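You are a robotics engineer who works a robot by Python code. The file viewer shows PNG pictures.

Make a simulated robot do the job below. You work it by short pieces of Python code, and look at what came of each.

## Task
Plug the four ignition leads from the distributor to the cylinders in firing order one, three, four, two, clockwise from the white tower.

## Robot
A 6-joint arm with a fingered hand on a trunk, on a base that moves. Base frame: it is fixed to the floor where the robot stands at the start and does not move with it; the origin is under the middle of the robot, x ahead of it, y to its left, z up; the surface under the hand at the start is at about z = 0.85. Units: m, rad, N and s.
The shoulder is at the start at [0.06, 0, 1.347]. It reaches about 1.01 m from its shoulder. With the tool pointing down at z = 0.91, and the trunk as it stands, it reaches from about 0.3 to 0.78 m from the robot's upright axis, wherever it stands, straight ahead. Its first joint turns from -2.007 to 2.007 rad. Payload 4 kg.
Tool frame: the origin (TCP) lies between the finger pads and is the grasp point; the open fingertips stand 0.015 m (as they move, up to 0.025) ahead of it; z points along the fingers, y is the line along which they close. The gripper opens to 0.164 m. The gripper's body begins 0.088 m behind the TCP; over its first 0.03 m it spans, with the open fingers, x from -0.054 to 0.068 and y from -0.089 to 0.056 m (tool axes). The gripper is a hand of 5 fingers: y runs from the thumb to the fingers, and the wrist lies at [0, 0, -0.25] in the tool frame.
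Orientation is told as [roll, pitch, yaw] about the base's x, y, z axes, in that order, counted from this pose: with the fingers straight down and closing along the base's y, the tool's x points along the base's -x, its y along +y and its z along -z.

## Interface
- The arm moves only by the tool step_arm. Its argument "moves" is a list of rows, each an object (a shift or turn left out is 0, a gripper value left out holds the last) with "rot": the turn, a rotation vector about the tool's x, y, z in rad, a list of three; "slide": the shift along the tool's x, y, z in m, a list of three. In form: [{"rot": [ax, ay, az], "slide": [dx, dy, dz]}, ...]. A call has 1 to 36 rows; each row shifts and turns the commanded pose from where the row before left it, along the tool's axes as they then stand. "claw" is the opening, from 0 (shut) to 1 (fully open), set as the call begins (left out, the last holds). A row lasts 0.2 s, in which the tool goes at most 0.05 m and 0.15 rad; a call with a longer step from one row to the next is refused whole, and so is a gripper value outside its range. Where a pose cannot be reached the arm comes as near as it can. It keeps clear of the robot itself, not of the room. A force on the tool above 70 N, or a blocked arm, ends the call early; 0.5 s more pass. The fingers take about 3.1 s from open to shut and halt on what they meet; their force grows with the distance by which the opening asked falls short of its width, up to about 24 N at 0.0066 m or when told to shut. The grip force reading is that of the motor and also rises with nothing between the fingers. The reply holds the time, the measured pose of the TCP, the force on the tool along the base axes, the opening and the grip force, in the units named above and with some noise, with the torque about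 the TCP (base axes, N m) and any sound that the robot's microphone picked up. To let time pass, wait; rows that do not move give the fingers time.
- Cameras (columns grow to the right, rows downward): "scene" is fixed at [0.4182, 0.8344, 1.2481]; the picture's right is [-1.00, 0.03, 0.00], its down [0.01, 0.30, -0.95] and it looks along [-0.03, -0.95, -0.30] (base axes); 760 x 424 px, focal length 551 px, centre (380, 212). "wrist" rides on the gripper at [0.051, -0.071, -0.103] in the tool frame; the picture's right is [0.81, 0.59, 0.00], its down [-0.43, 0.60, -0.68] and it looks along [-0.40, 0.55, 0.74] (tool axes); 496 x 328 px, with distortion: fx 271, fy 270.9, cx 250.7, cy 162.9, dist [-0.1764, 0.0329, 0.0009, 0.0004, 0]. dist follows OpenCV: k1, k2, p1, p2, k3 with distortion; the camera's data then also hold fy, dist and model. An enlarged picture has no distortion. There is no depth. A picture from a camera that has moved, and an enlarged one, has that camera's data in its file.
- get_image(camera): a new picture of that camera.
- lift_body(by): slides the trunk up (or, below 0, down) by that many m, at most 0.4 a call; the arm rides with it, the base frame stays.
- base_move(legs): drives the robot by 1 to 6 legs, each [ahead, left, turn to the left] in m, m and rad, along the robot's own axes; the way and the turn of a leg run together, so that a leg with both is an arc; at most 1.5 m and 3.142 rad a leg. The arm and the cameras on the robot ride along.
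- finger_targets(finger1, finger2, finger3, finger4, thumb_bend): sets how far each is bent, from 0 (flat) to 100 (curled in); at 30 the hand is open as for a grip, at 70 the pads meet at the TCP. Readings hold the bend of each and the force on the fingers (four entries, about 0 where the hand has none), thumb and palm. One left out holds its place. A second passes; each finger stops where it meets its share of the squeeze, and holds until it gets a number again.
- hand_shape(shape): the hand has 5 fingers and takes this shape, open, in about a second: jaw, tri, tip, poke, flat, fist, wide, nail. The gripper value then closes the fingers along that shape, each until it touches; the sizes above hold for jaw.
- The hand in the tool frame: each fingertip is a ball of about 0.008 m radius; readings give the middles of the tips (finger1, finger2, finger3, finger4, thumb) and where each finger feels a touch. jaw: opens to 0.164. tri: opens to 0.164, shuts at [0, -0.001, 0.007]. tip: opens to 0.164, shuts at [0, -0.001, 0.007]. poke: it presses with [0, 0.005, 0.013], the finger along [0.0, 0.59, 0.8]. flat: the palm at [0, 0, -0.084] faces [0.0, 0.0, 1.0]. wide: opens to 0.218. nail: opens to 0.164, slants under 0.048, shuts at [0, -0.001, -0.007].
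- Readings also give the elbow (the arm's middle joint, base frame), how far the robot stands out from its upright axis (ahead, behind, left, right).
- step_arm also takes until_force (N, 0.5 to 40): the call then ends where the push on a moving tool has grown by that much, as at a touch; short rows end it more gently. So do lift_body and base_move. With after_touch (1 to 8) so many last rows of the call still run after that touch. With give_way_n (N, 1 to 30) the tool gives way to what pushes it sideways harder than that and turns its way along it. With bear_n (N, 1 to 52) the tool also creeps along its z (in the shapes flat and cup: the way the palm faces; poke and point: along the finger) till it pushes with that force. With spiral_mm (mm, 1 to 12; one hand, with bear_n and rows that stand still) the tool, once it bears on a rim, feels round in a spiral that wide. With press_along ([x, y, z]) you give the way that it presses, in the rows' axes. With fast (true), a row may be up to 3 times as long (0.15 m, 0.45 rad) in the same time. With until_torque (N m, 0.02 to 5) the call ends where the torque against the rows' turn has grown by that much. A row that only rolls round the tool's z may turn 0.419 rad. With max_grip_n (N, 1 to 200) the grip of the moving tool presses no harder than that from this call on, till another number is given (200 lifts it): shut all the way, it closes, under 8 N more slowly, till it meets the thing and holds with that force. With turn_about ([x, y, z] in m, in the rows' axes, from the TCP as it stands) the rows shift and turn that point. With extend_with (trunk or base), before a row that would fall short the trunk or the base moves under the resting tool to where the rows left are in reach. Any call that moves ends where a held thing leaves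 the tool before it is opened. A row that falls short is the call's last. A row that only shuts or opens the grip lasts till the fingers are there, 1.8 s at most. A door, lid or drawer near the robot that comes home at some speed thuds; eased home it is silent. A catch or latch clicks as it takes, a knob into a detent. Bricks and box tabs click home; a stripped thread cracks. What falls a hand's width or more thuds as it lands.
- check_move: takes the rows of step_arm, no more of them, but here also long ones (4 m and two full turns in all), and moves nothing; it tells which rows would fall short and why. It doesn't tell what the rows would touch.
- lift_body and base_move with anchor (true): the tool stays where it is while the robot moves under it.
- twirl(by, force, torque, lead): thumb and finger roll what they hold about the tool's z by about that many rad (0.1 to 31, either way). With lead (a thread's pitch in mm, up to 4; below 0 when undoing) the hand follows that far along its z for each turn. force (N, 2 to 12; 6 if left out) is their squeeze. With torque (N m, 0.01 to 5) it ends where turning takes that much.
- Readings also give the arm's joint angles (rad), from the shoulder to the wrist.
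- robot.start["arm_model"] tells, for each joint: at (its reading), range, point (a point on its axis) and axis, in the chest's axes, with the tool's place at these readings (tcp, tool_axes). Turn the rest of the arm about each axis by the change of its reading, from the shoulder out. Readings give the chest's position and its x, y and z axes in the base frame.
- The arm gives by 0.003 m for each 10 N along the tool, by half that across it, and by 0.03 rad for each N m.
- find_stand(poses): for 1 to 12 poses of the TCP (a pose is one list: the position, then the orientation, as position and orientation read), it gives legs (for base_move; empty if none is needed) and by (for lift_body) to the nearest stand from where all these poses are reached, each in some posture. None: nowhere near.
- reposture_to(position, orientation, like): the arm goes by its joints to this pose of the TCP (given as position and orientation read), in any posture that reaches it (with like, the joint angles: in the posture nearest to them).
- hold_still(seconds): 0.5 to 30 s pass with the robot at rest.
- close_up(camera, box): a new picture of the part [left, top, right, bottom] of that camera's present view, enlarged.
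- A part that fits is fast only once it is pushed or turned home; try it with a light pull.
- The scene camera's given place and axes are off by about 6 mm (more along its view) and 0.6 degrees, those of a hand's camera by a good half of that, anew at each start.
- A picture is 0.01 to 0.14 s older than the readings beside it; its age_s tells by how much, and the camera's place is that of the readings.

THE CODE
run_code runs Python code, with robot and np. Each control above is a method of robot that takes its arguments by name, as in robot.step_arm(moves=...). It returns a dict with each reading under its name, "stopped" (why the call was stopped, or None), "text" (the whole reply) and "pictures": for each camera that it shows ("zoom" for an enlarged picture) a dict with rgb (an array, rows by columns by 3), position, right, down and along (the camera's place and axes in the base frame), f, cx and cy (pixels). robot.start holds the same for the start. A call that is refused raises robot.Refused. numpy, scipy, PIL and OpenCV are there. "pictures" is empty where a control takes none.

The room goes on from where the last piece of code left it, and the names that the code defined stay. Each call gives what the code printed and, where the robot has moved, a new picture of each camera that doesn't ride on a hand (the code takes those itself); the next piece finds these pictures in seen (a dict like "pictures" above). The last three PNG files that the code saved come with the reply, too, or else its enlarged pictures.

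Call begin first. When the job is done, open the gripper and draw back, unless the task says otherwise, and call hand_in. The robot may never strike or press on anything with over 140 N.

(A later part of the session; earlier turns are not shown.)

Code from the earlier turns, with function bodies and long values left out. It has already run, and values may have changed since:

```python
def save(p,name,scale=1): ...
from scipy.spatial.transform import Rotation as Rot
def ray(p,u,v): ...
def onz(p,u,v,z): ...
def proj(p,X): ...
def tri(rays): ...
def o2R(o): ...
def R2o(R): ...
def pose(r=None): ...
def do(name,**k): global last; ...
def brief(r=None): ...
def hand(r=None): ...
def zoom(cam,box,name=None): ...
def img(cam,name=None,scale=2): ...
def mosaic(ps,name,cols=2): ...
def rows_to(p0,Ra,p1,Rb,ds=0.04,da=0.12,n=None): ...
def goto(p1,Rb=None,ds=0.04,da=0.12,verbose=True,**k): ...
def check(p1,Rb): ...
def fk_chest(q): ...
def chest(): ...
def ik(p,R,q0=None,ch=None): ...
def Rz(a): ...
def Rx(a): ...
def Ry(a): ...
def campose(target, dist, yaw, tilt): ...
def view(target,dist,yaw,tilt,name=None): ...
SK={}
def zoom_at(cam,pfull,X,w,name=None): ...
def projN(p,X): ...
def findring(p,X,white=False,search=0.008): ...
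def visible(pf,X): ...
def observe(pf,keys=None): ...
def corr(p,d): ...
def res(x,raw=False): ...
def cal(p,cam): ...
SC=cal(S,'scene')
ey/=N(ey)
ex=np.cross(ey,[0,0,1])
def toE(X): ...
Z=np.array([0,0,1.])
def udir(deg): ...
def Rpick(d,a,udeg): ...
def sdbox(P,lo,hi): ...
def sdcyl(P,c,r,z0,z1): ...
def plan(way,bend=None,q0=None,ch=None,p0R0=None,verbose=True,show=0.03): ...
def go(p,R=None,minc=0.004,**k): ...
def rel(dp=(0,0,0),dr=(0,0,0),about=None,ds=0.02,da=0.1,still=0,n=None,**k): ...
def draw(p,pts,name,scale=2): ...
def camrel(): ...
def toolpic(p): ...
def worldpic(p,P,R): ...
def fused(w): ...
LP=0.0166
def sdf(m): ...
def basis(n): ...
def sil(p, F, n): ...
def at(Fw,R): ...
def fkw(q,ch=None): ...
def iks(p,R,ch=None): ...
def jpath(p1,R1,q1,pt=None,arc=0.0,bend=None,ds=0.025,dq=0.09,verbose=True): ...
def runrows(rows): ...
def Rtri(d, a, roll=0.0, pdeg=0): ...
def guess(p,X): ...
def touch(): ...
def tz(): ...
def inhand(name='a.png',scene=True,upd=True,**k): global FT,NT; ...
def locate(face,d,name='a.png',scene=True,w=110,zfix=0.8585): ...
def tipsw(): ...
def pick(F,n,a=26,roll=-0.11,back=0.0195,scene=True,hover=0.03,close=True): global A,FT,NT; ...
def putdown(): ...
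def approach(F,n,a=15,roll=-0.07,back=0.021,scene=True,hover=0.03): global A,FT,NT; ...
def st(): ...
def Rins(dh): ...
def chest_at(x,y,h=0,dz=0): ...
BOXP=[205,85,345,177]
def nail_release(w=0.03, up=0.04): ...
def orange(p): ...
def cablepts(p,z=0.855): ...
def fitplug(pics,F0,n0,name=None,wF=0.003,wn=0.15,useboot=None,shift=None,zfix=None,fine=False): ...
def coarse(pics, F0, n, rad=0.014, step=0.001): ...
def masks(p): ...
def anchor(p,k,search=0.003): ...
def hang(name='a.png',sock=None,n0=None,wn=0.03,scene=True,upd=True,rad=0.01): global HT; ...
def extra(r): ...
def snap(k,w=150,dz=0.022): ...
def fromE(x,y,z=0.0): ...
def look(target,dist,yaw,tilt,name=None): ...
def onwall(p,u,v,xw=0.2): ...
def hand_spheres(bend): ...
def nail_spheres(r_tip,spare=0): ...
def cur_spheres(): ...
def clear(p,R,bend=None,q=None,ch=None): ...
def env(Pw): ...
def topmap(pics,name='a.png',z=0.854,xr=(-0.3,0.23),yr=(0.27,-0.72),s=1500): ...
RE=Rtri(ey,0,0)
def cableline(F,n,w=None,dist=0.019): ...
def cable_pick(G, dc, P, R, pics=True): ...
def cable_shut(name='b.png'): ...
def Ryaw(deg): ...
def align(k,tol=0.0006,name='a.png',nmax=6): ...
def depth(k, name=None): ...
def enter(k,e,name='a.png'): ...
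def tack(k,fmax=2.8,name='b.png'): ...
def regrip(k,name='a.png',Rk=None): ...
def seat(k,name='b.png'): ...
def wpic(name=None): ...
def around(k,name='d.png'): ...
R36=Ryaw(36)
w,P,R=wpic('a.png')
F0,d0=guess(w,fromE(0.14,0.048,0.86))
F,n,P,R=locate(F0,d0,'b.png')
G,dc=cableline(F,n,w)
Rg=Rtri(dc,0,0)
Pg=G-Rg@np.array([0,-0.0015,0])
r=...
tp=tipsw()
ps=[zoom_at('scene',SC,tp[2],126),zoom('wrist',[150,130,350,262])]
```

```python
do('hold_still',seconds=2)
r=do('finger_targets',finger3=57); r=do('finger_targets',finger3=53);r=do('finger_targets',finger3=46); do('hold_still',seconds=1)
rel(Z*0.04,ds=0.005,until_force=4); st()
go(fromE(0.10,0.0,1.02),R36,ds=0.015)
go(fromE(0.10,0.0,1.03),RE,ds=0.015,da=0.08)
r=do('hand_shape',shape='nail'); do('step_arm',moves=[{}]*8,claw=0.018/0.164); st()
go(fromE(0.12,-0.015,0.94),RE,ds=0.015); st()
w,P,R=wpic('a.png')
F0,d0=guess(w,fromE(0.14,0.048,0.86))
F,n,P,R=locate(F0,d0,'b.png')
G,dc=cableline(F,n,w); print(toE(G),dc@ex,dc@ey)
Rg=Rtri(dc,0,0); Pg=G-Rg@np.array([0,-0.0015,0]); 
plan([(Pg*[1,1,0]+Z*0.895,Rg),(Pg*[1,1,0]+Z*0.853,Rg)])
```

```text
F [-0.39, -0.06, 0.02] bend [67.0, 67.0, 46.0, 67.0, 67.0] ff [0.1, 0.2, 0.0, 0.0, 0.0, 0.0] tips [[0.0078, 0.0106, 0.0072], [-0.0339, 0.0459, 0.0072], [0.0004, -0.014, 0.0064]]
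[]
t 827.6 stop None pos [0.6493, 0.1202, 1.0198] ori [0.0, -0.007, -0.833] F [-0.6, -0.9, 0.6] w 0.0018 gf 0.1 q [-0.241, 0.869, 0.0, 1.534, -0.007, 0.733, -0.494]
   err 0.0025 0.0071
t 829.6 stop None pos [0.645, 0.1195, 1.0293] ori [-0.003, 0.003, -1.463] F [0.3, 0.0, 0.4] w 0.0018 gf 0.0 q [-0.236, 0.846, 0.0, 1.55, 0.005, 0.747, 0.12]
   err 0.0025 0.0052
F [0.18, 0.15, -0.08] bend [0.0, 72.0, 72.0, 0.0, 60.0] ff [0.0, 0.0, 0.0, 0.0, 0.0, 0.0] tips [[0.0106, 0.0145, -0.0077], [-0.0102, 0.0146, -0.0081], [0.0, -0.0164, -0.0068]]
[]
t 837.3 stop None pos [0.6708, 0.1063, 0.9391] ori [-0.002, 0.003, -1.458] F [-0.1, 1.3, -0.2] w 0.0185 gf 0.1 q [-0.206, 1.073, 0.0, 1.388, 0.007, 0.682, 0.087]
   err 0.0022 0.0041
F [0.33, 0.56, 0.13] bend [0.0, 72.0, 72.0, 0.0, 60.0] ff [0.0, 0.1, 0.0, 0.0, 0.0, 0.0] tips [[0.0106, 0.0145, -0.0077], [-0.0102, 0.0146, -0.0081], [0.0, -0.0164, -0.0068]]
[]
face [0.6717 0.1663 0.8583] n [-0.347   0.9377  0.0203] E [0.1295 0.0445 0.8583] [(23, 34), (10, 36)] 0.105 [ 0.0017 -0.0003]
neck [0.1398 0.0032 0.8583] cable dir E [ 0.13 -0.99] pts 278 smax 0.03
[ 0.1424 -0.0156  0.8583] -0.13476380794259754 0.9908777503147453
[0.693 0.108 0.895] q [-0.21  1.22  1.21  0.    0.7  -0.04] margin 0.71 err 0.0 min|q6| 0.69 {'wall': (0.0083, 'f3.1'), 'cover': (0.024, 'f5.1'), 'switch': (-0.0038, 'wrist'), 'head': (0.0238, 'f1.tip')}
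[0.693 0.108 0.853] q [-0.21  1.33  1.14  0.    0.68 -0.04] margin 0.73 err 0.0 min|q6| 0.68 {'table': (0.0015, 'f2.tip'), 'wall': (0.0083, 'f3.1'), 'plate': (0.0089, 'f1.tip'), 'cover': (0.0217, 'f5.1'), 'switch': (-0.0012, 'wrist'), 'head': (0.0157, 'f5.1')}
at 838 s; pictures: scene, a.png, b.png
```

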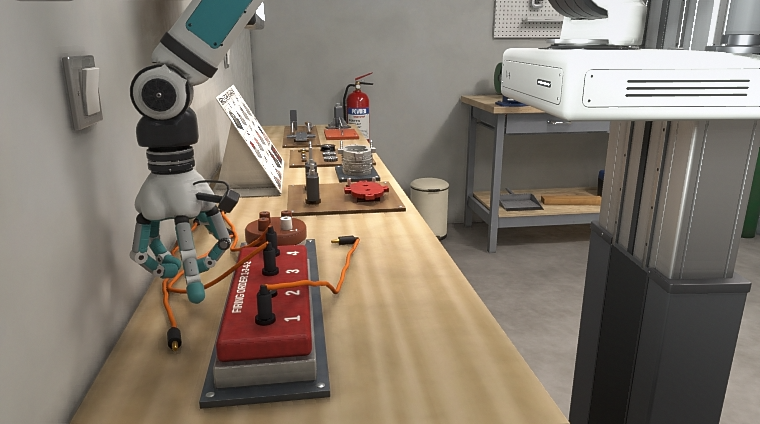

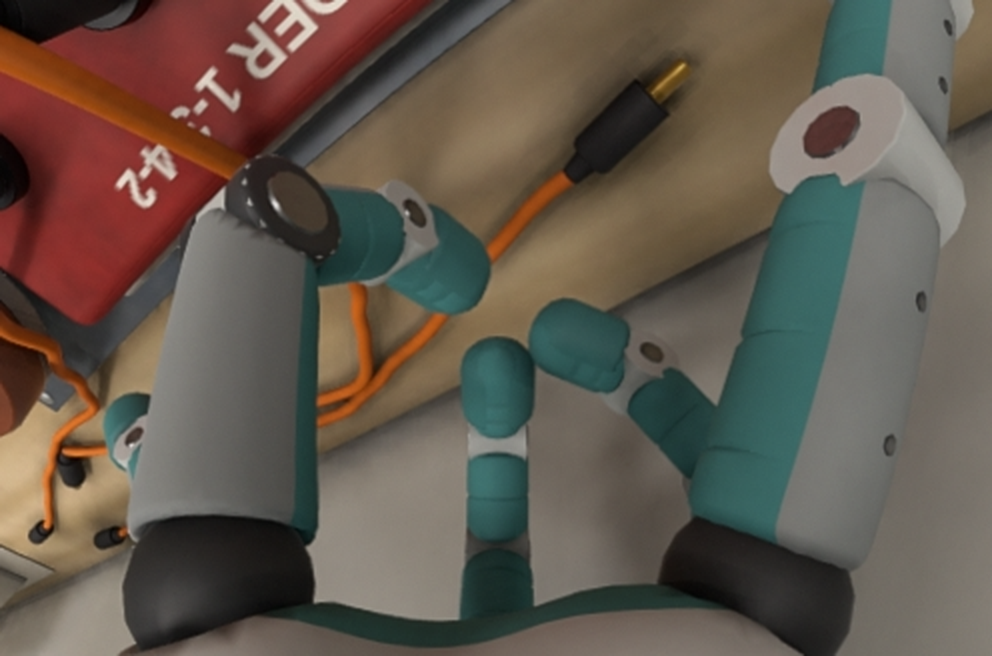

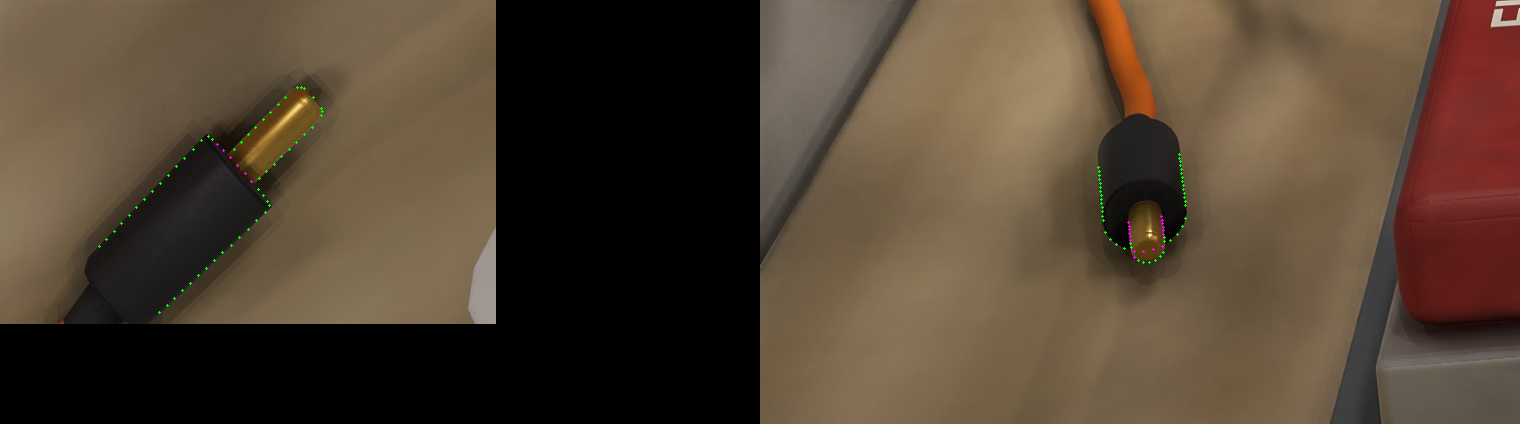

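```python
Rt=Rot.from_rotvec(-ey*np.radians(2.5)).as_matrix()@Rg
Pg=G-Rt@np.array([0,-0.0015,-0.0075]); print(toE(Pg-Rt[:,2]*0.25))
plan([(Pg*[1,1,0]+Z*0.89-ex*0.008,Rt),(Pg*[1,1,0]+Z*0.872,Rt),(Pg*[1,1,0]+Z*0.853,Rt)])
go(Pg*[1,1,0]+Z*0.89-ex*0.008,Rt,ds=0.008,da=0.04,until_force=4)
go(Pg*[1,1,0]+Z*0.872,Rt,ds=0.004,until_force=4); st()
w,P,R=wpic(); print('off',toE(Pg)-toE(P))
mosaic([zoom_at('scene',SC,P,160),zoom('wrist',BOXP)],'a.png')
```

```text
[ 0.1333 -0.0154  1.1006]
[0.685 0.108 0.89 ] q [-0.21  1.2   1.3  -0.01  0.6  -0.04] margin 0.76 err 0.0 min|q6| 0.6 {'wall': (0.0177, 'f3.1'), 'cover': (0.013, 'f5.1'), 'switch': (0.0147, 'wrist'), 'head': (0.0145, 'f1.tip')}
[0.693 0.108 0.872] q [-0.21  1.26  1.23 -0.01  0.61 -0.04] margin 0.8 err 0.0 min|q6| 0.61 {'table': (0.0197, 'f5.tip'), 'wall': (0.0097, 'f3.1'), 'plate': (0.0177, 'f1.tip'), 'cover': (0.0205, 'f5.1'), 'switch': (0.0096, 'wrist'), 'head': (0.0163, 'f5.1')}
[0.693 0.108 0.853] q [-0.21  1.3   1.19 -0.01  0.6  -0.04] margin 0.81 err 0.0 min|q6| 0.6 {'table': (0.0007, 'f5.tip'), 'wall': (0.0097, 'f3.1'), 'plate': (0.0085, 'f1.tip'), 'cover': (0.0205, 'f5.1'), 'switch': (0.0179, 'wrist'), 'head': (0.0145, 'f5.1')}
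t 840.3 stop None pos [0.6844, 0.1054, 0.8897] ori [0.044, -0.011, -1.332] F [0.3, 0.4, -0.4] w 0.0185 gf 0.1 q [-0.206, 1.19, 0.0, 1.307, -0.014, 0.597, -0.024]
   err 0.0022 0.0087
t 841.7 stop None pos [0.6907, 0.1092, 0.8735] ori [0.043, -0.004, -1.321] F [0.5, -0.5, -0.8] w 0.0185 gf 0.0 q [-0.206, 1.25, 0.0, 1.236, -0.002, 0.611, -0.044]
   err 0.0028 0.0044
F [0.58, 0.02, 0.22] bend [0.0, 72.0, 72.0, 0.0, 60.0] ff [0.0, 0.1, 0.0, 0.0, 0.1, 0.0] tips [[0.0106, 0.0145, -0.0077], [-0.0102, 0.0146, -0.0081], [0.0, -0.0164, -0.0068]]
[]
off [ 0.0021 -0.0012 -0.0241]
at 842 s; pictures: scene, a.png
```

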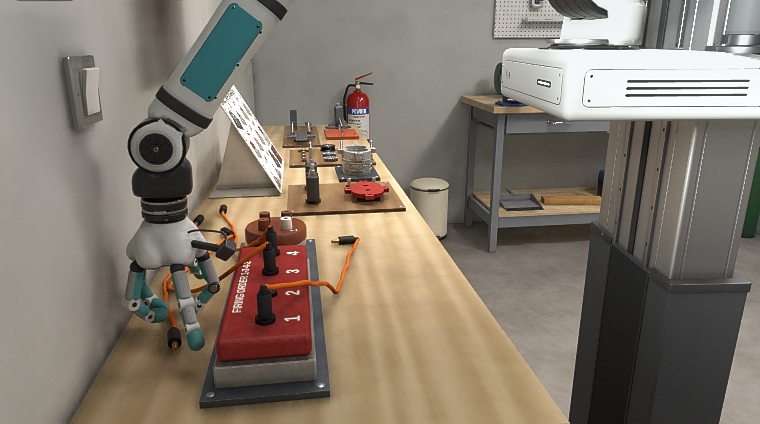

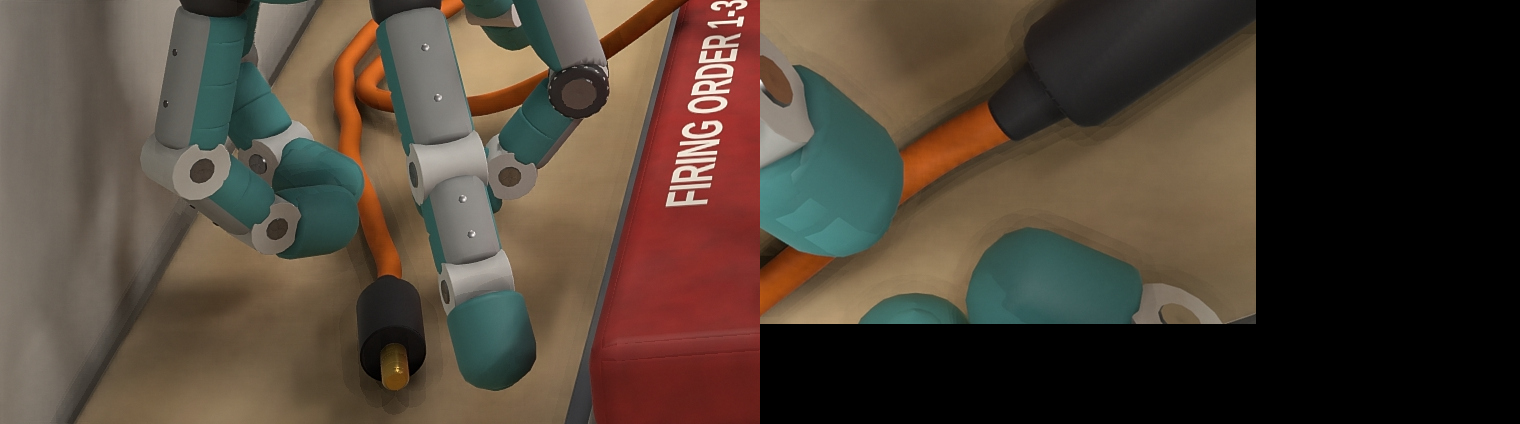

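```python
d=Pg-P; rel([d[0],d[1],0],ds=0.002)
r=rel([0,0,0.862-P[2]],ds=0.004,until_force=4); print(r['stopped']); st()
r=rel((0,0,-0.016),ds=0.002,until_force=3.0); st(); w,P,R=wpic(); print('z',P[2],toE(Pg)-toE(P))
mosaic([zoom_at('scene',SC,P,160),zoom('wrist',BOXP)],'b.png')
```

```text
None
F [0.06, -0.13, -0.34] bend [0.0, 72.0, 72.0, 0.0, 60.0] ff [0.1, 0.1, 0.0, 0.1, 0.0, 0.1] tips [[0.0106, 0.0145, -0.0077], [-0.0102, 0.0146, -0.0081], [0.0, -0.0164, -0.0068]]
[]
F [0.15, 0.08, 0.84] bend [0.0, 72.0, 72.0, 0.0, 60.0] ff [0.1, 0.1, 0.0, 0.0, 0.7, 0.1] tips [[0.0106, 0.0145, -0.0077], [-0.0102, 0.0146, -0.0081], [0.0, -0.0156, -0.0074]]
['touch: [-, -, -, -, [0.0005, -0.0167, 0.0001]]']
z 0.8516474473437357 [-0.0007  0.0019 -0.0008]
at 847 s; pictures: scene, b.png
```

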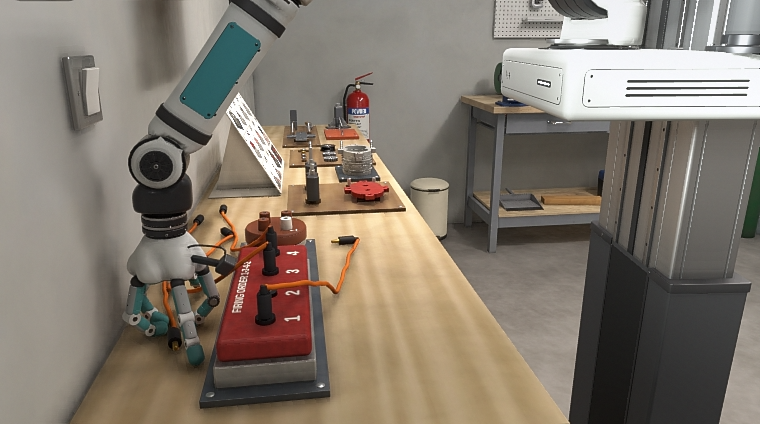

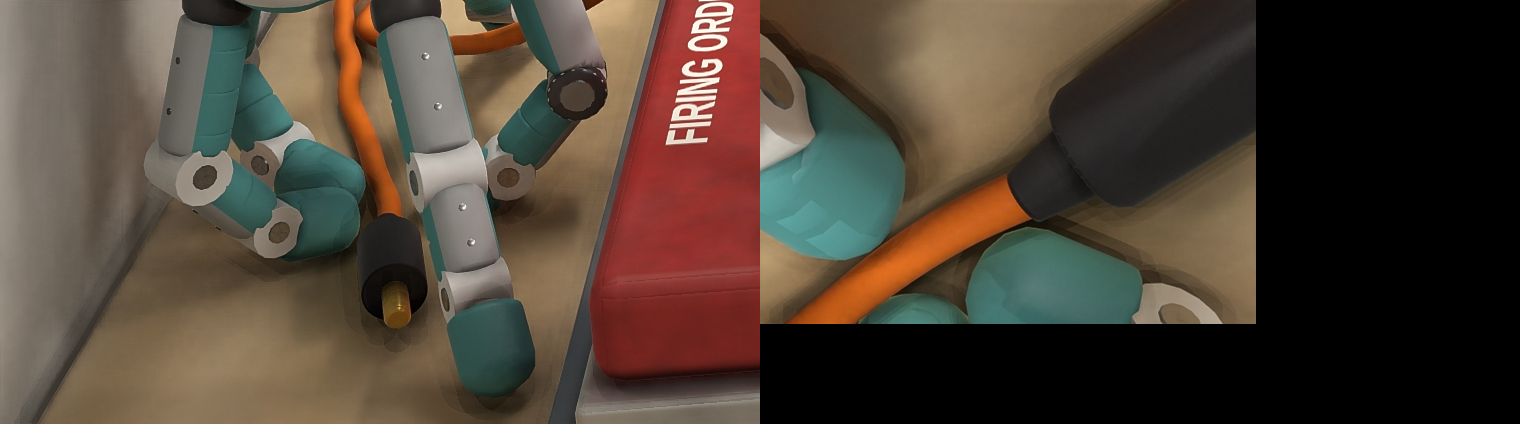

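```python
cable_shut('a.png')
```

```text
F [-0.28, -0.03, 6.99] bend [12.0, 74.0, 73.0, 14.0, 64.0] ff [3.1, 0.0, 0.1, 3.5, 0.1, 0.0] tips [[0.0076, 0.0084, -0.0076], [-0.0064, 0.0088, -0.006], [0.0003, -0.0099, -0.0075]]
['touch: [[0.1061, -0.0349, 0.0009], -, -, [-0.1038, -0.0345, 0.0019], -]']
z 0.8543503090632165 grip 18.5 0.0021
F [0.18, -0.61, 0.08] bend [27.0, 74.0, 73.0, 27.0, 64.0] ff [0.1, 0.0, 0.0, 0.0, 0.0, 0.0] tips [[0.0076, 0.0084, -0.0076], [-0.0064, 0.0088, -0.006], [0.0003, -0.0099, -0.0075]]
[]
grip 18.1 0.0021
at 853 s; pictures: scene, a.png
```

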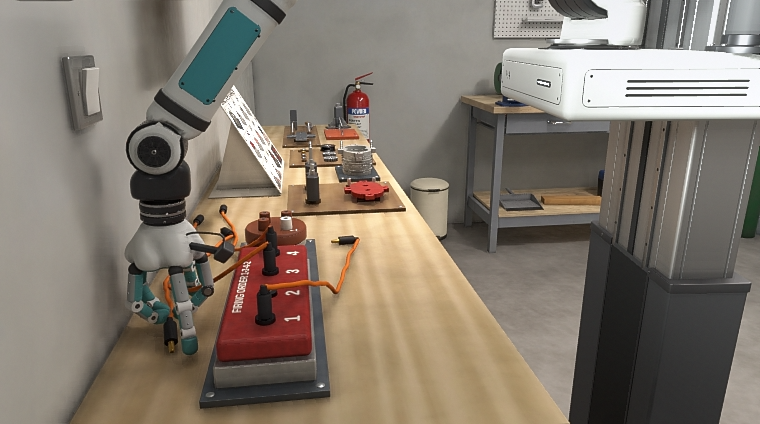

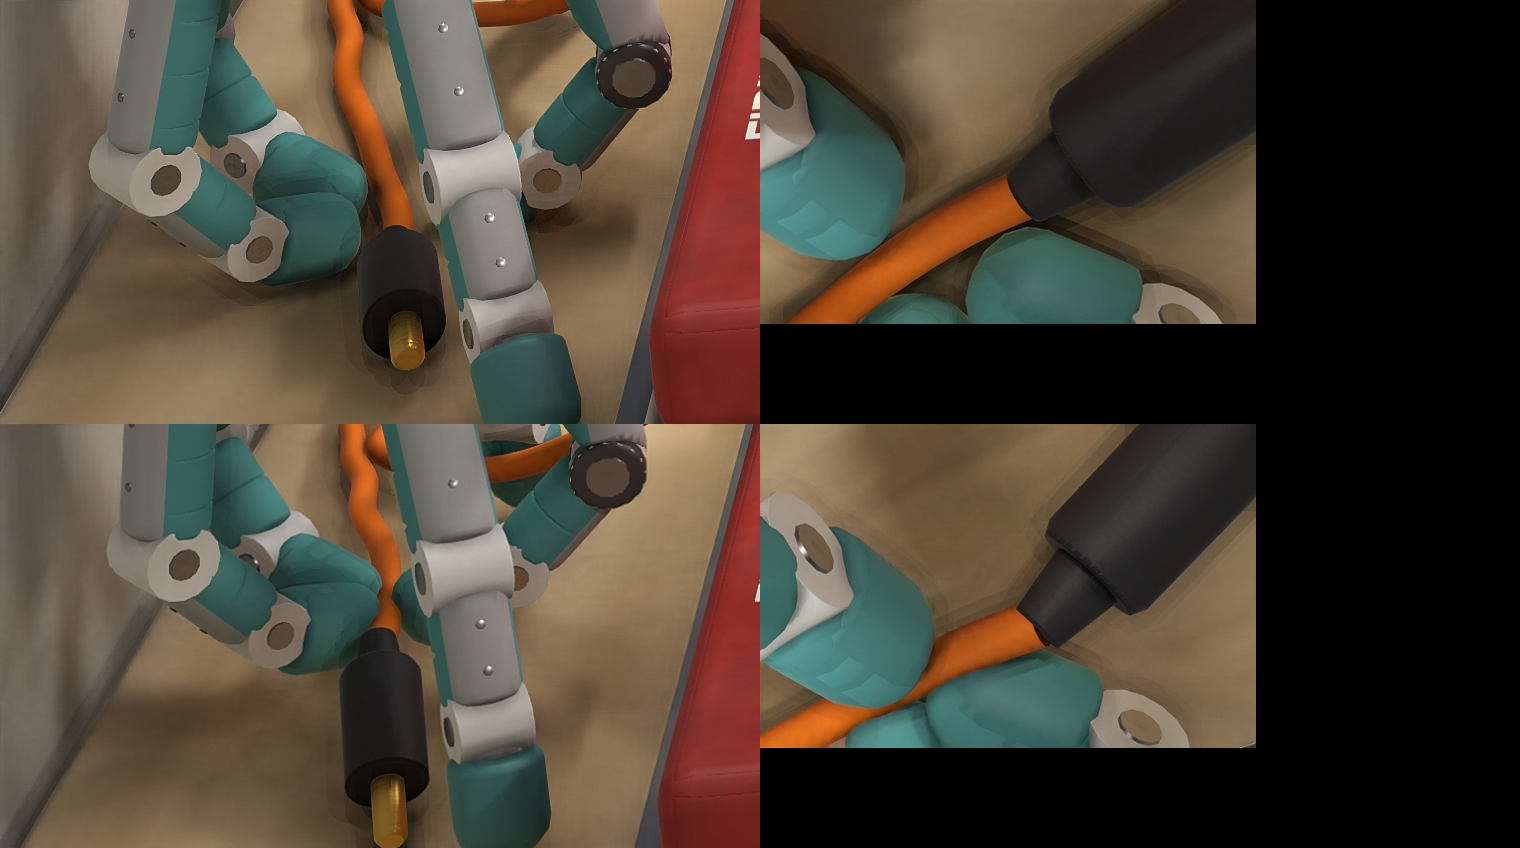

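```python
P,R=pose()
plan([(P+Z*0.025-ex*0.010,R),(P+Z*0.06-ex*0.02+ey*0.015,R),(fromE(0.10,0.01,0.99),RE),(fromE(0.09,0.03,1.035),RE)])
r=rel(Z*0.025-ex*0.010,ds=0.004,still=1); r=rel(Z*0.035-ex*0.01+ey*0.015,ds=0.004,still=2); st()
HT=np.array([0.02,-0.002,0.036])
P,R=pose()
mosaic([zoom_at('scene',SC,P,160),zoom('wrist',[150,40,360,200])],'b.png')
```

```text
[0.684 0.107 0.895] q [-0.21  1.18  1.31 -0.    0.6  -0.04] margin 0.81 err 0.0 min|q6| 0.6 {'table': (0.0174, 'f1.tip'), 'wall': (0.017, 'f3.1'), 'plate': (0.0207, 'f1.tip'), 'cover': (0.0175, 'f5.1'), 'switch': (0.0111, 'wrist'), 'head': (0.0219, 'f5.1')}
[0.673 0.121 0.93 ] q [-0.23  1.09  1.4  -0.    0.61 -0.02] margin 0.8 err 0.0 min|q6| 0.61 {'wall': (0.027, 'f3.1'), 'cover': (0.0215, 'f1.2'), 'switch': (0.0205, 'wrist'), 'head': (0.0218, 'f1.tip')}
[0.646 0.129 0.99 ] q [-0.25  0.93  1.52  0.    0.69  0.14] margin 0.72 err 0.0 min|q6| 0.64 {'cover': (0.0262, 'f1.tip')}
[0.634 0.148 1.035] q [-0.29  0.83  1.57  0.    0.74  0.18] margin 0.67 err 0.0 min|q6| 0.71 {}
F [0.0, -0.12, -0.66] bend [27.0, 74.0, 73.0, 27.0, 64.0] ff [0.0, 0.1, 0.1, 0.1, 0.0, 0.0] tips [[0.0065, 0.0078, -0.0063], [-0.0064, 0.0088, -0.006], [0.0007, -0.0089, -0.0069]]
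[]
at 858 s; pictures: scene, b.png
```

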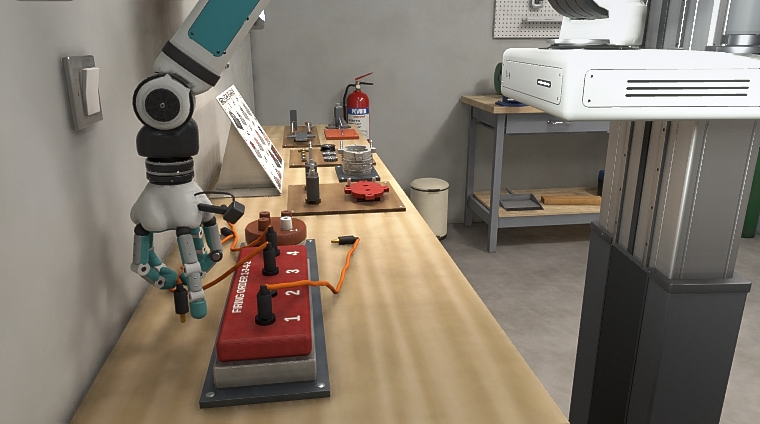

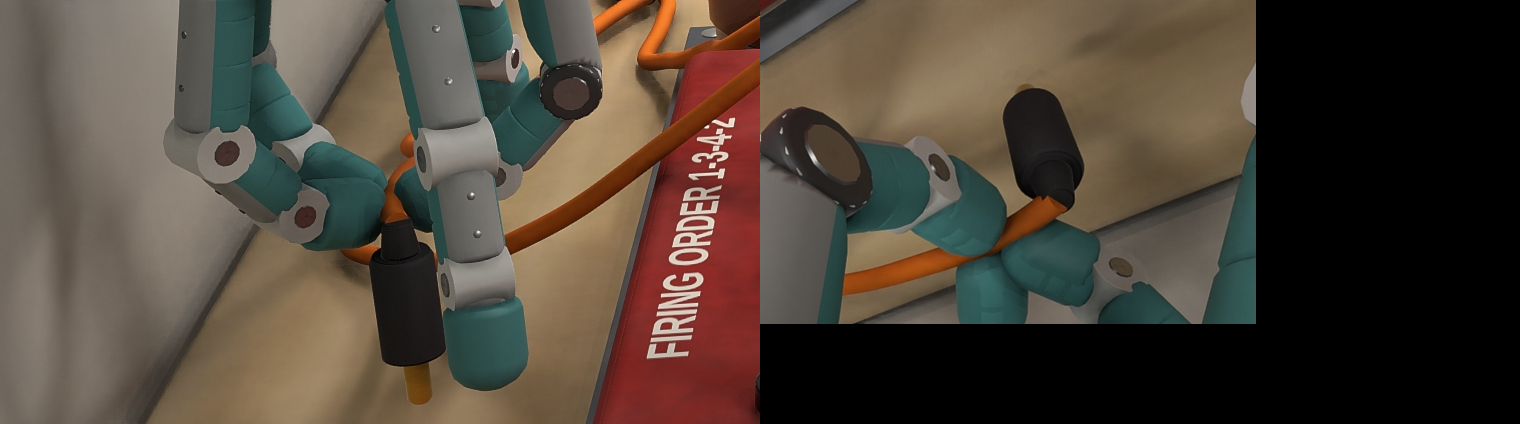

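```python
h=hang('a.png',scene=False)
P,R=pose(); k='c2'
for yaw in (30,45,55,65,75):
    Rk=Ryaw(yaw)
    hov=SK[k]+Z*(LP+.02)-Rk@HT
    print(yaw)
    plan([(hov,Rk),(hov-Z*0.037,Rk)],p0R0=(hov+Z*0.04,Rk))
    plan([(SK[k]+Z*0.026,Rk),(SK[k]+Z*0.012,Rk)],p0R0=(hov-Z*0.035,Rk),bend=(0.029,0))
```

```text
face [0.6657 0.136  0.8926] n [ 0.0183 -0.0817 -0.9965] tool [ 0.0176 -0.0058  0.0367] [(0, 39)] 0.087 [-0.  0.] 
30
[0.559 0.134 0.999] q [-0.31  0.76  1.84  0.    0.54 -0.33] margin 0.71 err 0.0 min|q6| 0.54 {}
[0.559 0.134 0.962] q [-0.31  0.84  1.81  0.    0.48 -0.33] margin 0.74 err 0.0 min|q6| 0.48 {'cover': (0.0289, 'f1.tip'), 'plug_c3': (0.0233, 'f4.1')}
[0.544 0.145 0.952] q [-0.34  0.85  1.84  0.    0.45 -0.3 ] margin 0.72 err 0.0 min|q6| 0.45 {'plug_c4': (0.0257, 'f4.tip'), 'plug_c3': (0.0149, 'f4.1'), 'c2': (0.0283, 'f2.tip'), 'plug_c1': (0.0171, 'f2.1')}
[0.544 0.145 0.938] q [-0.34  0.88  1.83  0.    0.43 -0.3 ] margin 0.74 err 0.0 min|q6| 0.43 {'cover': (0.0163, 'f2.tip'), 'c4': (0.0294, 'f4.tip'), 'plug_c4': (0.0255, 'f4.tip'), 'plug_c3': (0.0081, 'f4.1'), 'c2': (0.0165, 'f2.tip'), 'c1': (0.0237, 'f2.2'), 'plug_c1': (0.0144, 'f2.1')}
45
[0.561 0.139 0.999] q [-0.31  0.76  1.83  0.    0.55 -0.59] margin 0.72 err 0.0 min|q6| 0.55 {}
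[0.561 0.139 0.962] q [-0.31  0.85  1.8   0.    0.49 -0.59] margin 0.75 err 0.0 min|q6| 0.49 {'cover': (0.0289, 'f4.tip'), 'plug_c3': (0.025, 'f5.1')}
[0.544 0.145 0.952] q [-0.34  0.85  1.84  0.    0.45 -0.56] margin 0.72 err 0.0 min|q6| 0.45 {'c2': (0.0283, 'f3.tip'), 'plug_c1': (0.0033, 'f2.1')}
[0.544 0.145 0.938] q [-0.34  0.88  1.83  0.    0.43 -0.56] margin 0.74 err 0.0 min|q6| 0.43 {'cover': (0.0163, 'f2.tip'), 'plug_c3': (0.0255, 'f4.0'), 'c2': (0.0165, 'f5.tip'), 'c1': (0.0181, 'f2.2'), 'plug_c1': (0.0011, 'f2.1')}
55
[0.562 0.142 0.999] q [-0.32  0.77  1.82  0.    0.55 -0.76] margin 0.73 err 0.0 min|q6| 0.55 {}
[0.562 0.142 0.962] q [-0.32  0.85  1.79  0.    0.5  -0.76] margin 0.76 err 0.0 min|q6| 0.5 {'plug_c3': (0.0205, 'f5.1'), 'plug_c1': (0.0238, 'f2.1')}
[0.544 0.145 0.952] q [-0.34  0.85  1.84  0.    0.45 -0.74] margin 0.72 err 0.0 min|q6| 0.45 {'plug_c3': (0.0266, 'f5.1'), 'c2': (0.0283, 'f2.tip'), 'plug_c1': (-0.0001, 'f2.1')}
[0.544 0.145 0.938] q [-0.34  0.88  1.83  0.    0.43 -0.74] margin 0.74 err 0.0 min|q6| 0.43 {'cover': (0.0163, 'f2.tip'), 'plug_c3': (0.025, 'f5.1'), 'c2': (0.0165, 'f2.tip'), 'c1': (0.0172, 'f2.2'), 'plug_c1': (-0.0033, 'f2.1')}
65
[0.562 0.145 0.999] q [-0.32  0.77  1.82  0.    0.55 -0.92] margin 0.73 err 0.0 min|q6| 0.55 {}
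[0.562 0.145 0.962] q [-0.32  0.85  1.79  0.    0.5  -0.93] margin 0.76 err 0.0 min|q6| 0.5 {'plug_c3': (0.0182, 'f5.1'), 'plug_c1': (0.0194, 'f2.1')}
[0.544 0.145 0.952] q [-0.34  0.85  1.84  0.    0.45 -0.91] margin 0.72 err 0.0 min|q6| 0.45 {'plug_c3': (0.0181, 'f5.1'), 'c2': (0.0283, 'f3.tip'), 'plug_c1': (0.0049, 'f2.1')}
[0.544 0.145 0.938] q [-0.34  0.88  1.83  0.    0.43 -0.91] margin 0.74 err 0.0 min|q6| 0.43 {'cover': (0.0163, 'f2.tip'), 'c3': (0.0242, 'f5.2'), 'plug_c3': (0.0153, 'f5.1'), 'c2': (0.0165, 'f3.tip'), 'c1': (0.0186, 'f2.2'), 'plug_c1': (0.0029, 'f2.1')}
75
[0.562 0.148 0.999] q [-0.33  0.77  1.82  0.    0.55 -1.09] margin 0.74 err 0.0 min|q6| 0.55 {}
[0.562 0.148 0.962] q [-0.33  0.85  1.79  0.    0.5  -1.09] margin 0.76 err 0.0 min|q6| 0.5 {'plug_c3': (0.0185, 'f5.1'), 'plug_c1': (0.0178, 'f2.1')}
[0.544 0.145 0.952] q [-0.34  0.85  1.84  0.    0.45 -1.09] margin 0.72 err 0.0 min|q6| 0.45 {'plug_c3': (0.0082, 'f5.1'), 'c2': (0.0283, 'f5.tip'), 'plug_c1': (0.0141, 'f2.1')}
[0.544 0.145 0.938] q [-0.34  0.88  1.83  0.    0.43 -1.09] margin 0.74 err 0.0 min|q6| 0.43 {'cover': (0.0163, 'f2.tip'), 'c3': (0.0198, 'f5.2'), 'plug_c3': (0.0066, 'f5.1'), 'c2': (0.0165, 'f5.tip'), 'c1': (0.0222, 'f2.2'), 'plug_c1': (0.0117, 'f2.1')}
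at 860 s; pictures: a.png
```

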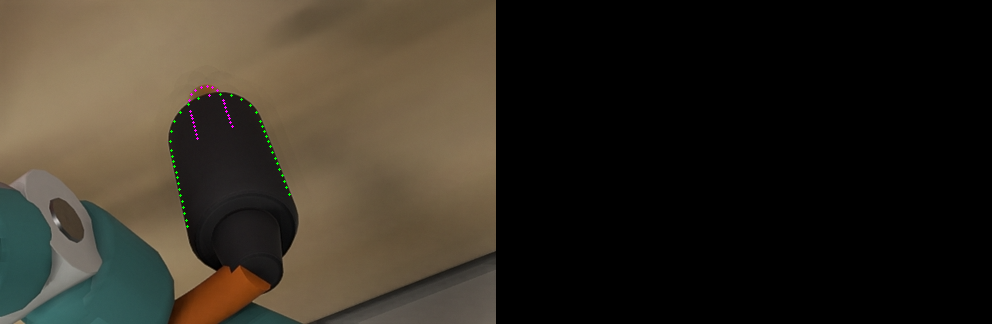

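```python
P,R=pose(); k='c2'; Rk=Ryaw(45); HT=np.array([0.0195,-0.003,0.036])
hov=SK[k]+Z*(LP+.02)-Rk@HT
go(fromE(0.105,0.015,0.99),RE,ds=0.008,da=0.03)
go(fromE(0.085,0.025,1.035),Ryaw(10),ds=0.008,da=0.04); st()
go(hov*[1,1,0]+Z*1.035,Rk,ds=0.006,da=0.04)
go(hov,Rk,ds=0.006,da=0.04); st()
do('hold_still',seconds=1.5)
h=hang('b.png',k)
```

```text
t 862.3 stop None pos [0.65, 0.1336, 0.99] ori [-0.006, 0.0, -1.457] F [-0.3, -0.1, -0.4] w 0.002 gf 17.9 q [-0.26, 0.944, 0.0, 1.487, 0.003, 0.712, 0.141]
   err 0.0009 0.0067
t 864.2 stop None pos [0.6284, 0.1431, 1.0354] ori [0.002, -0.003, -1.29] F [-0.3, 0.4, -0.6] w 0.002 gf 17.9 q [-0.286, 0.813, 0.0, 1.597, -0.003, 0.728, 0.005]
   err 0.0017 0.0058
F [0.29, -0.07, -0.31] bend [27.0, 74.0, 73.0, 27.0, 64.0] ff [0.0, 0.0, 0.0, 0.1, 0.0, 0.1] tips [[0.0059, 0.008, -0.0072], [-0.0064, 0.0088, -0.006], [0.0007, -0.0089, -0.0069]]
[]
t 868.6 stop None pos [0.5622, 0.1355, 1.0332] ori [0.001, -0.003, -0.671] F [0.0, 0.3, 0.0] w 0.002 gf 18.1 q [-0.307, 0.684, 0.0, 1.852, -0.002, 0.6, -0.595]
   err 0.0023 0.0048
t 870.3 stop None pos [0.5583, 0.135, 0.9998] ori [0.0, 0.002, -0.677] F [-0.2, -0.2, -1.0] w 0.002 gf 17.5 q [-0.304, 0.756, 0.0, 1.843, 0.009, 0.541, -0.599]
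   err 0.0028 0.0031
F [-0.1, 0.25, -0.14] bend [27.0, 74.0, 73.0, 27.0, 64.0] ff [0.0, 0.0, 0.0, 0.0, 0.1, 0.0] tips [[0.0059, 0.008, -0.0072], [-0.0064, 0.0088, -0.006], [0.0007, -0.0089, -0.0069]]
[]
face [0.5372 0.1445 0.9641] n [-0.0601 -0.0418 -0.9973] tool [ 0.0218 -0.0054  0.0357] [(19, 16), (0, 26)] 0.149 [ 0.1 -0.  -0.   0.1] ('tip off mm', array([-7.5, -1.2, 21.7]), [array([-0.52,  0.47]), None])
at 873 s; pictures: scene, b.png
```

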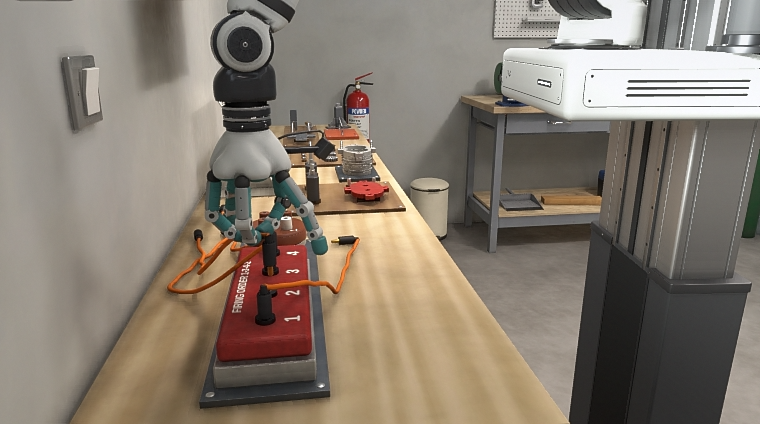

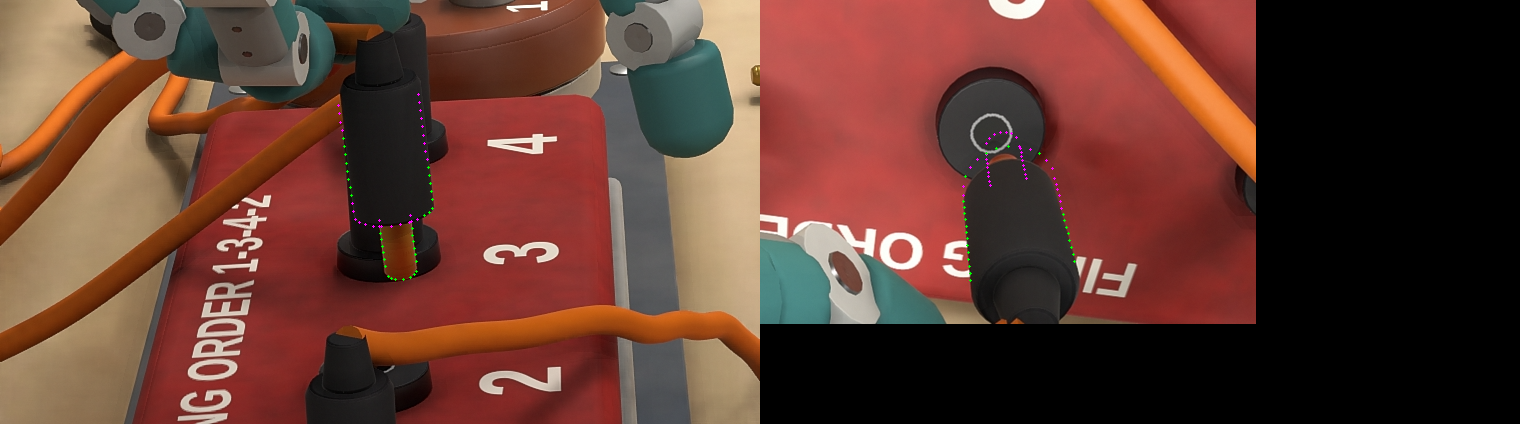

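```python
do('hold_still',seconds=5)
e=align('c2',name='c.png'); print(e)
```

```text
face [0.5382 0.1457 0.9646] n [-0.0143 -0.0093 -0.9999] tool [ 0.0217 -0.0037  0.0352] [(19, 20), (0, 37)] 0.114 [-0. -0.  0. -0.] ('tip off mm', array([-5.7,  0.5, 22.2]), [array([-0.6 ,  0.37]), None])
face [0.5382 0.1458 0.9647] n [-0.0167 -0.0036 -0.9999] tool [ 0.0218 -0.0037  0.0352] [(18, 19), (0, 38)] 0.126 [ 0. -0.  0.  0.] ('tip off mm', array([-5.7,  0.7, 22.3]), [array([-0.55,  0.42]), None])
face [0.5436 0.1456 0.9649] n [-0.0268  0.0067 -0.9996] tool [ 0.0235 -0.0033  0.0346] [(18, 16), (0, 38)] 0.072 [0. 0. 0. 0.] ('tip off mm', array([-0.5,  0.6, 22.5]), [array([-1.61, -0.03]), None])
face [0.5444 0.1452 0.9648] n [-0.0102 -0.0022 -0.9999] tool [ 0.0226 -0.0031  0.0348] [(16, 16), (0, 38)] 0.084 [ 0.   0.  -0.   0.1] ('tip off mm', array([ 0.6,  0.1, 22.4]), [array([-1.58, -0.  ]), None])
face [0.5449 0.1451 0.9453] n [-0.0033 -0.0077 -1.    ] tool [ 0.0225 -0.0032  0.0342] [(9, 23), (0, 32)] 0.123 [ 0. -0.  0. -0.] ('tip off mm', array([ 1.2, -0.1,  2.9]), [array([-1.63,  0.15]), None])
face [0.5449 0.1453 0.9454] n [-0.0062 -0.0018 -1.    ] tool [ 0.0226 -0.003   0.0342] [(8, 23), (0, 35)] 0.108 [ 0.   0.  -0.   0.1] ('tip off mm', array([1.1, 0.2, 3. ]), [array([-1.57,  0.13]), None])
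face [0.5437 0.1446 0.9457] n [ 0.0008 -0.0086 -1.    ] tool [ 0.0221 -0.0042  0.035 ] [(9, 26), (0, 33)] 0.09 [ 0. -0.  0.  0.] ('tip off mm', array([ 0.1, -0.6,  3.3]), [array([-0.86,  0.97]), None])
face [0.5435 0.1449 0.9456] n [-0.0087 -0.0024 -1.    ] tool [ 0.0224 -0.0041  0.0351] [(8, 25), (0, 32)] 0.101 [-0. -0.  0. -0.] ('tip off mm', array([-0.3, -0.2,  3.2]), [array([-0.8 ,  0.97]), None])
[-0.0001 -0.0004  0.0032]
at 893 s; pictures: scene, c.png
```

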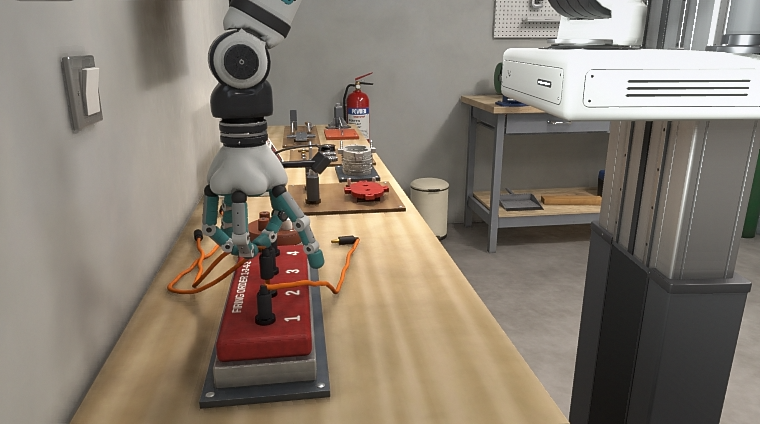

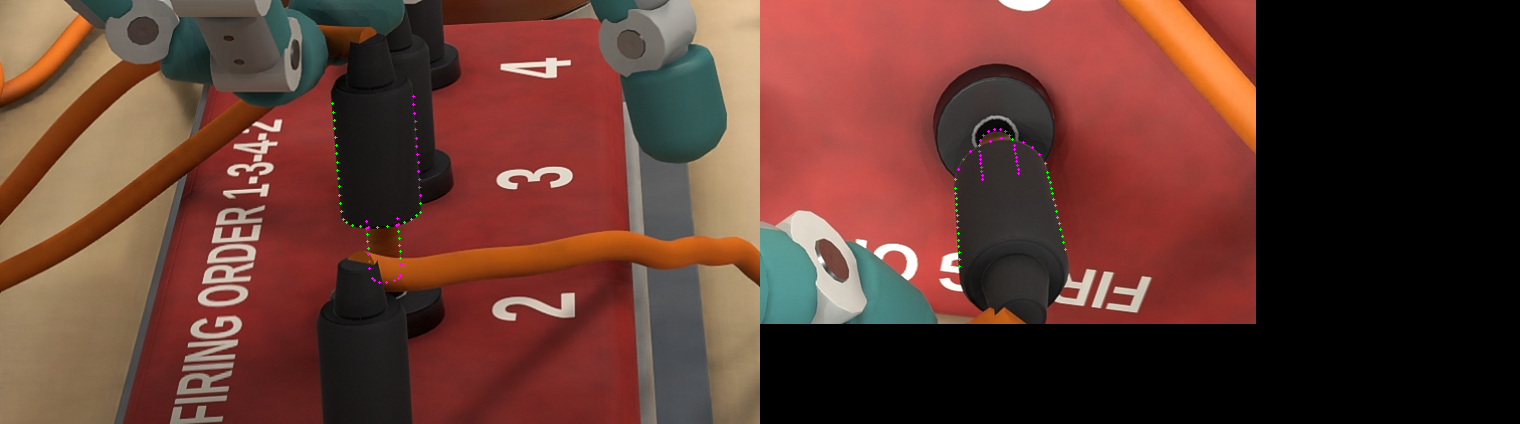

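```python
h=enter('c2',e,'e.png')
```

```text
[0.5641, 0.1339, 0.9738] [-0.01, 0.06, -0.38] ['stops so far: 1']
face [0.5439 0.1441 0.9412] n [ 0.0026  0.0049 -1.    ] tool [ 0.0212 -0.0041  0.0324] [(3, 19), (0, 30)] 0.099 [-0.  -0.   0.2 -0.4] ('tip off mm', array([ 0.3, -0.8, -1.2]), [None, None])
at 897 s; pictures: scene
```

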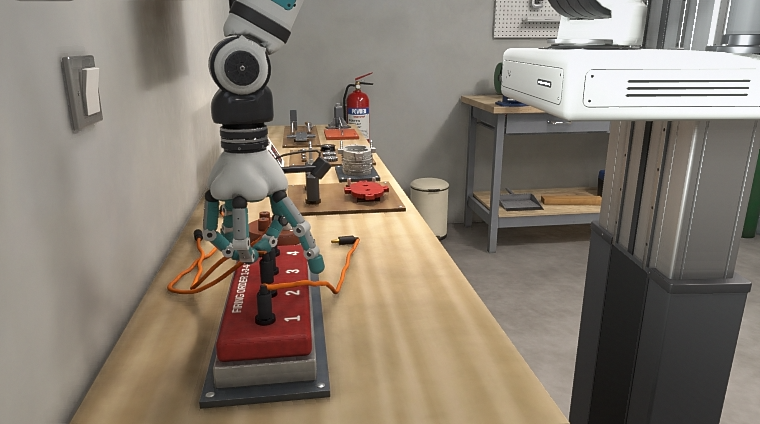

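```python
mosaic([depth('c2'),zoom('wrist',[205,55,335,150])],'c.png',3); h=hang('d.png','c2',upd=False)
```

```text
face [0.5439 0.1441 0.9412] n [ 0.0039  0.0054 -1.    ] tool [ 0.0212 -0.0041  0.0324] [(3, 19), (0, 30)] 0.098 [-0.  -0.   0.2 -0.3] ('tip off mm', array([ 0.3, -0.8, -1.2]), [None, None])
at 897 s; pictures: c.png, d.png
```

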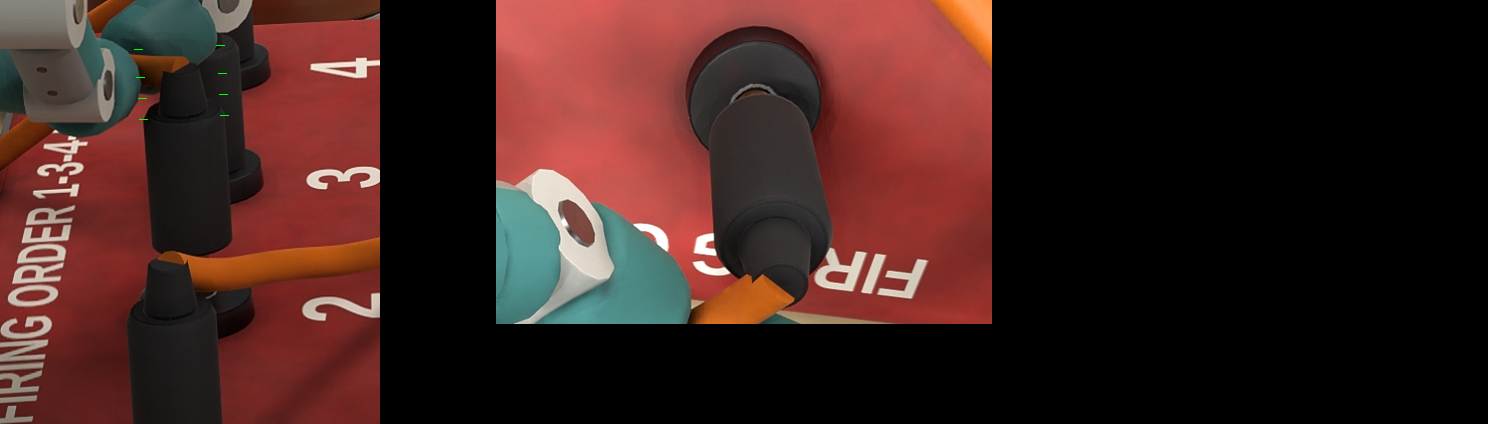

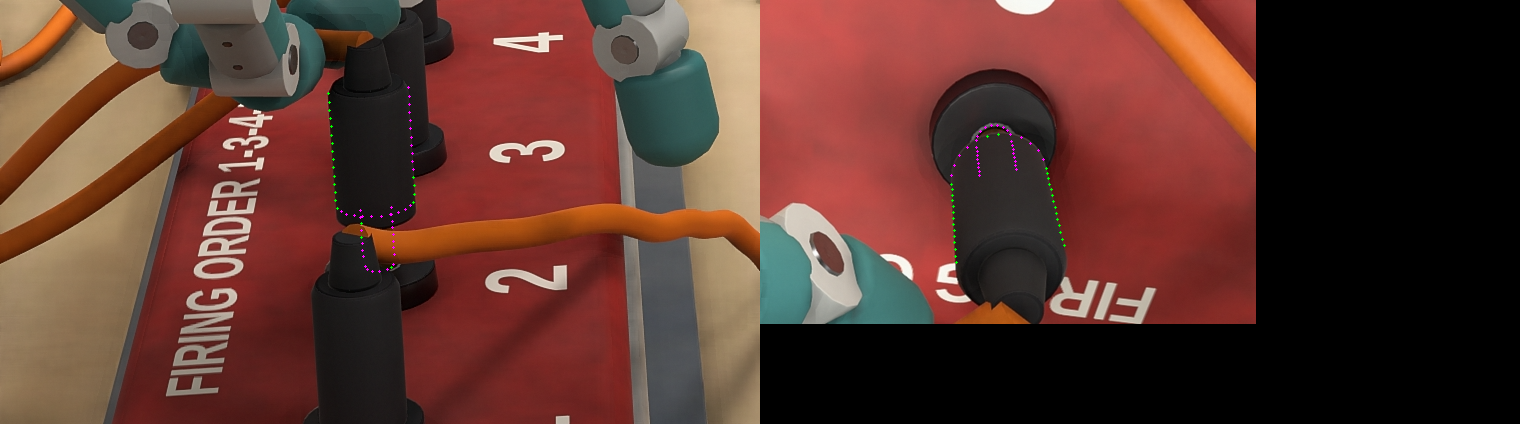

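```python
tack('c2')
```

```text
[0.563, 0.1344, 0.9702] [0.05, 0.47, 0.66] [0.0, 0.0, 0.0, 0.0, 0.0, 0.0]
[0.5639, 0.1343, 0.9683] [0.04, 0.3, 1.0] [0.0, 0.0, 0.0, 0.0, 0.0, 0.0]
[0.5651, 0.1334, 0.9683] [-0.67, -0.08, 1.27] [0.0, 0.0, 0.0, 0.0, 0.0, 0.0]
[0.5643, 0.134, 0.966] [0.08, 0.09, 0.74] [0.1, 0.0, 0.1, 0.1, 0.0, 0.0]
[0.5633, 0.1329, 0.9628] [-0.12, 0.18, 1.7] [0.0, 0.0, 0.1, 0.0, 0.0, 0.0]
[0.564, 0.1347, 0.9618] [0.03, 0.66, 2.16] [0.0, 0.0, 0.0, 0.0, 0.1, 0.0]
[0.5645, 0.1336, 0.9618] [-0.75, -0.27, 0.65]
at 910 s; pictures: scene, b.png
```

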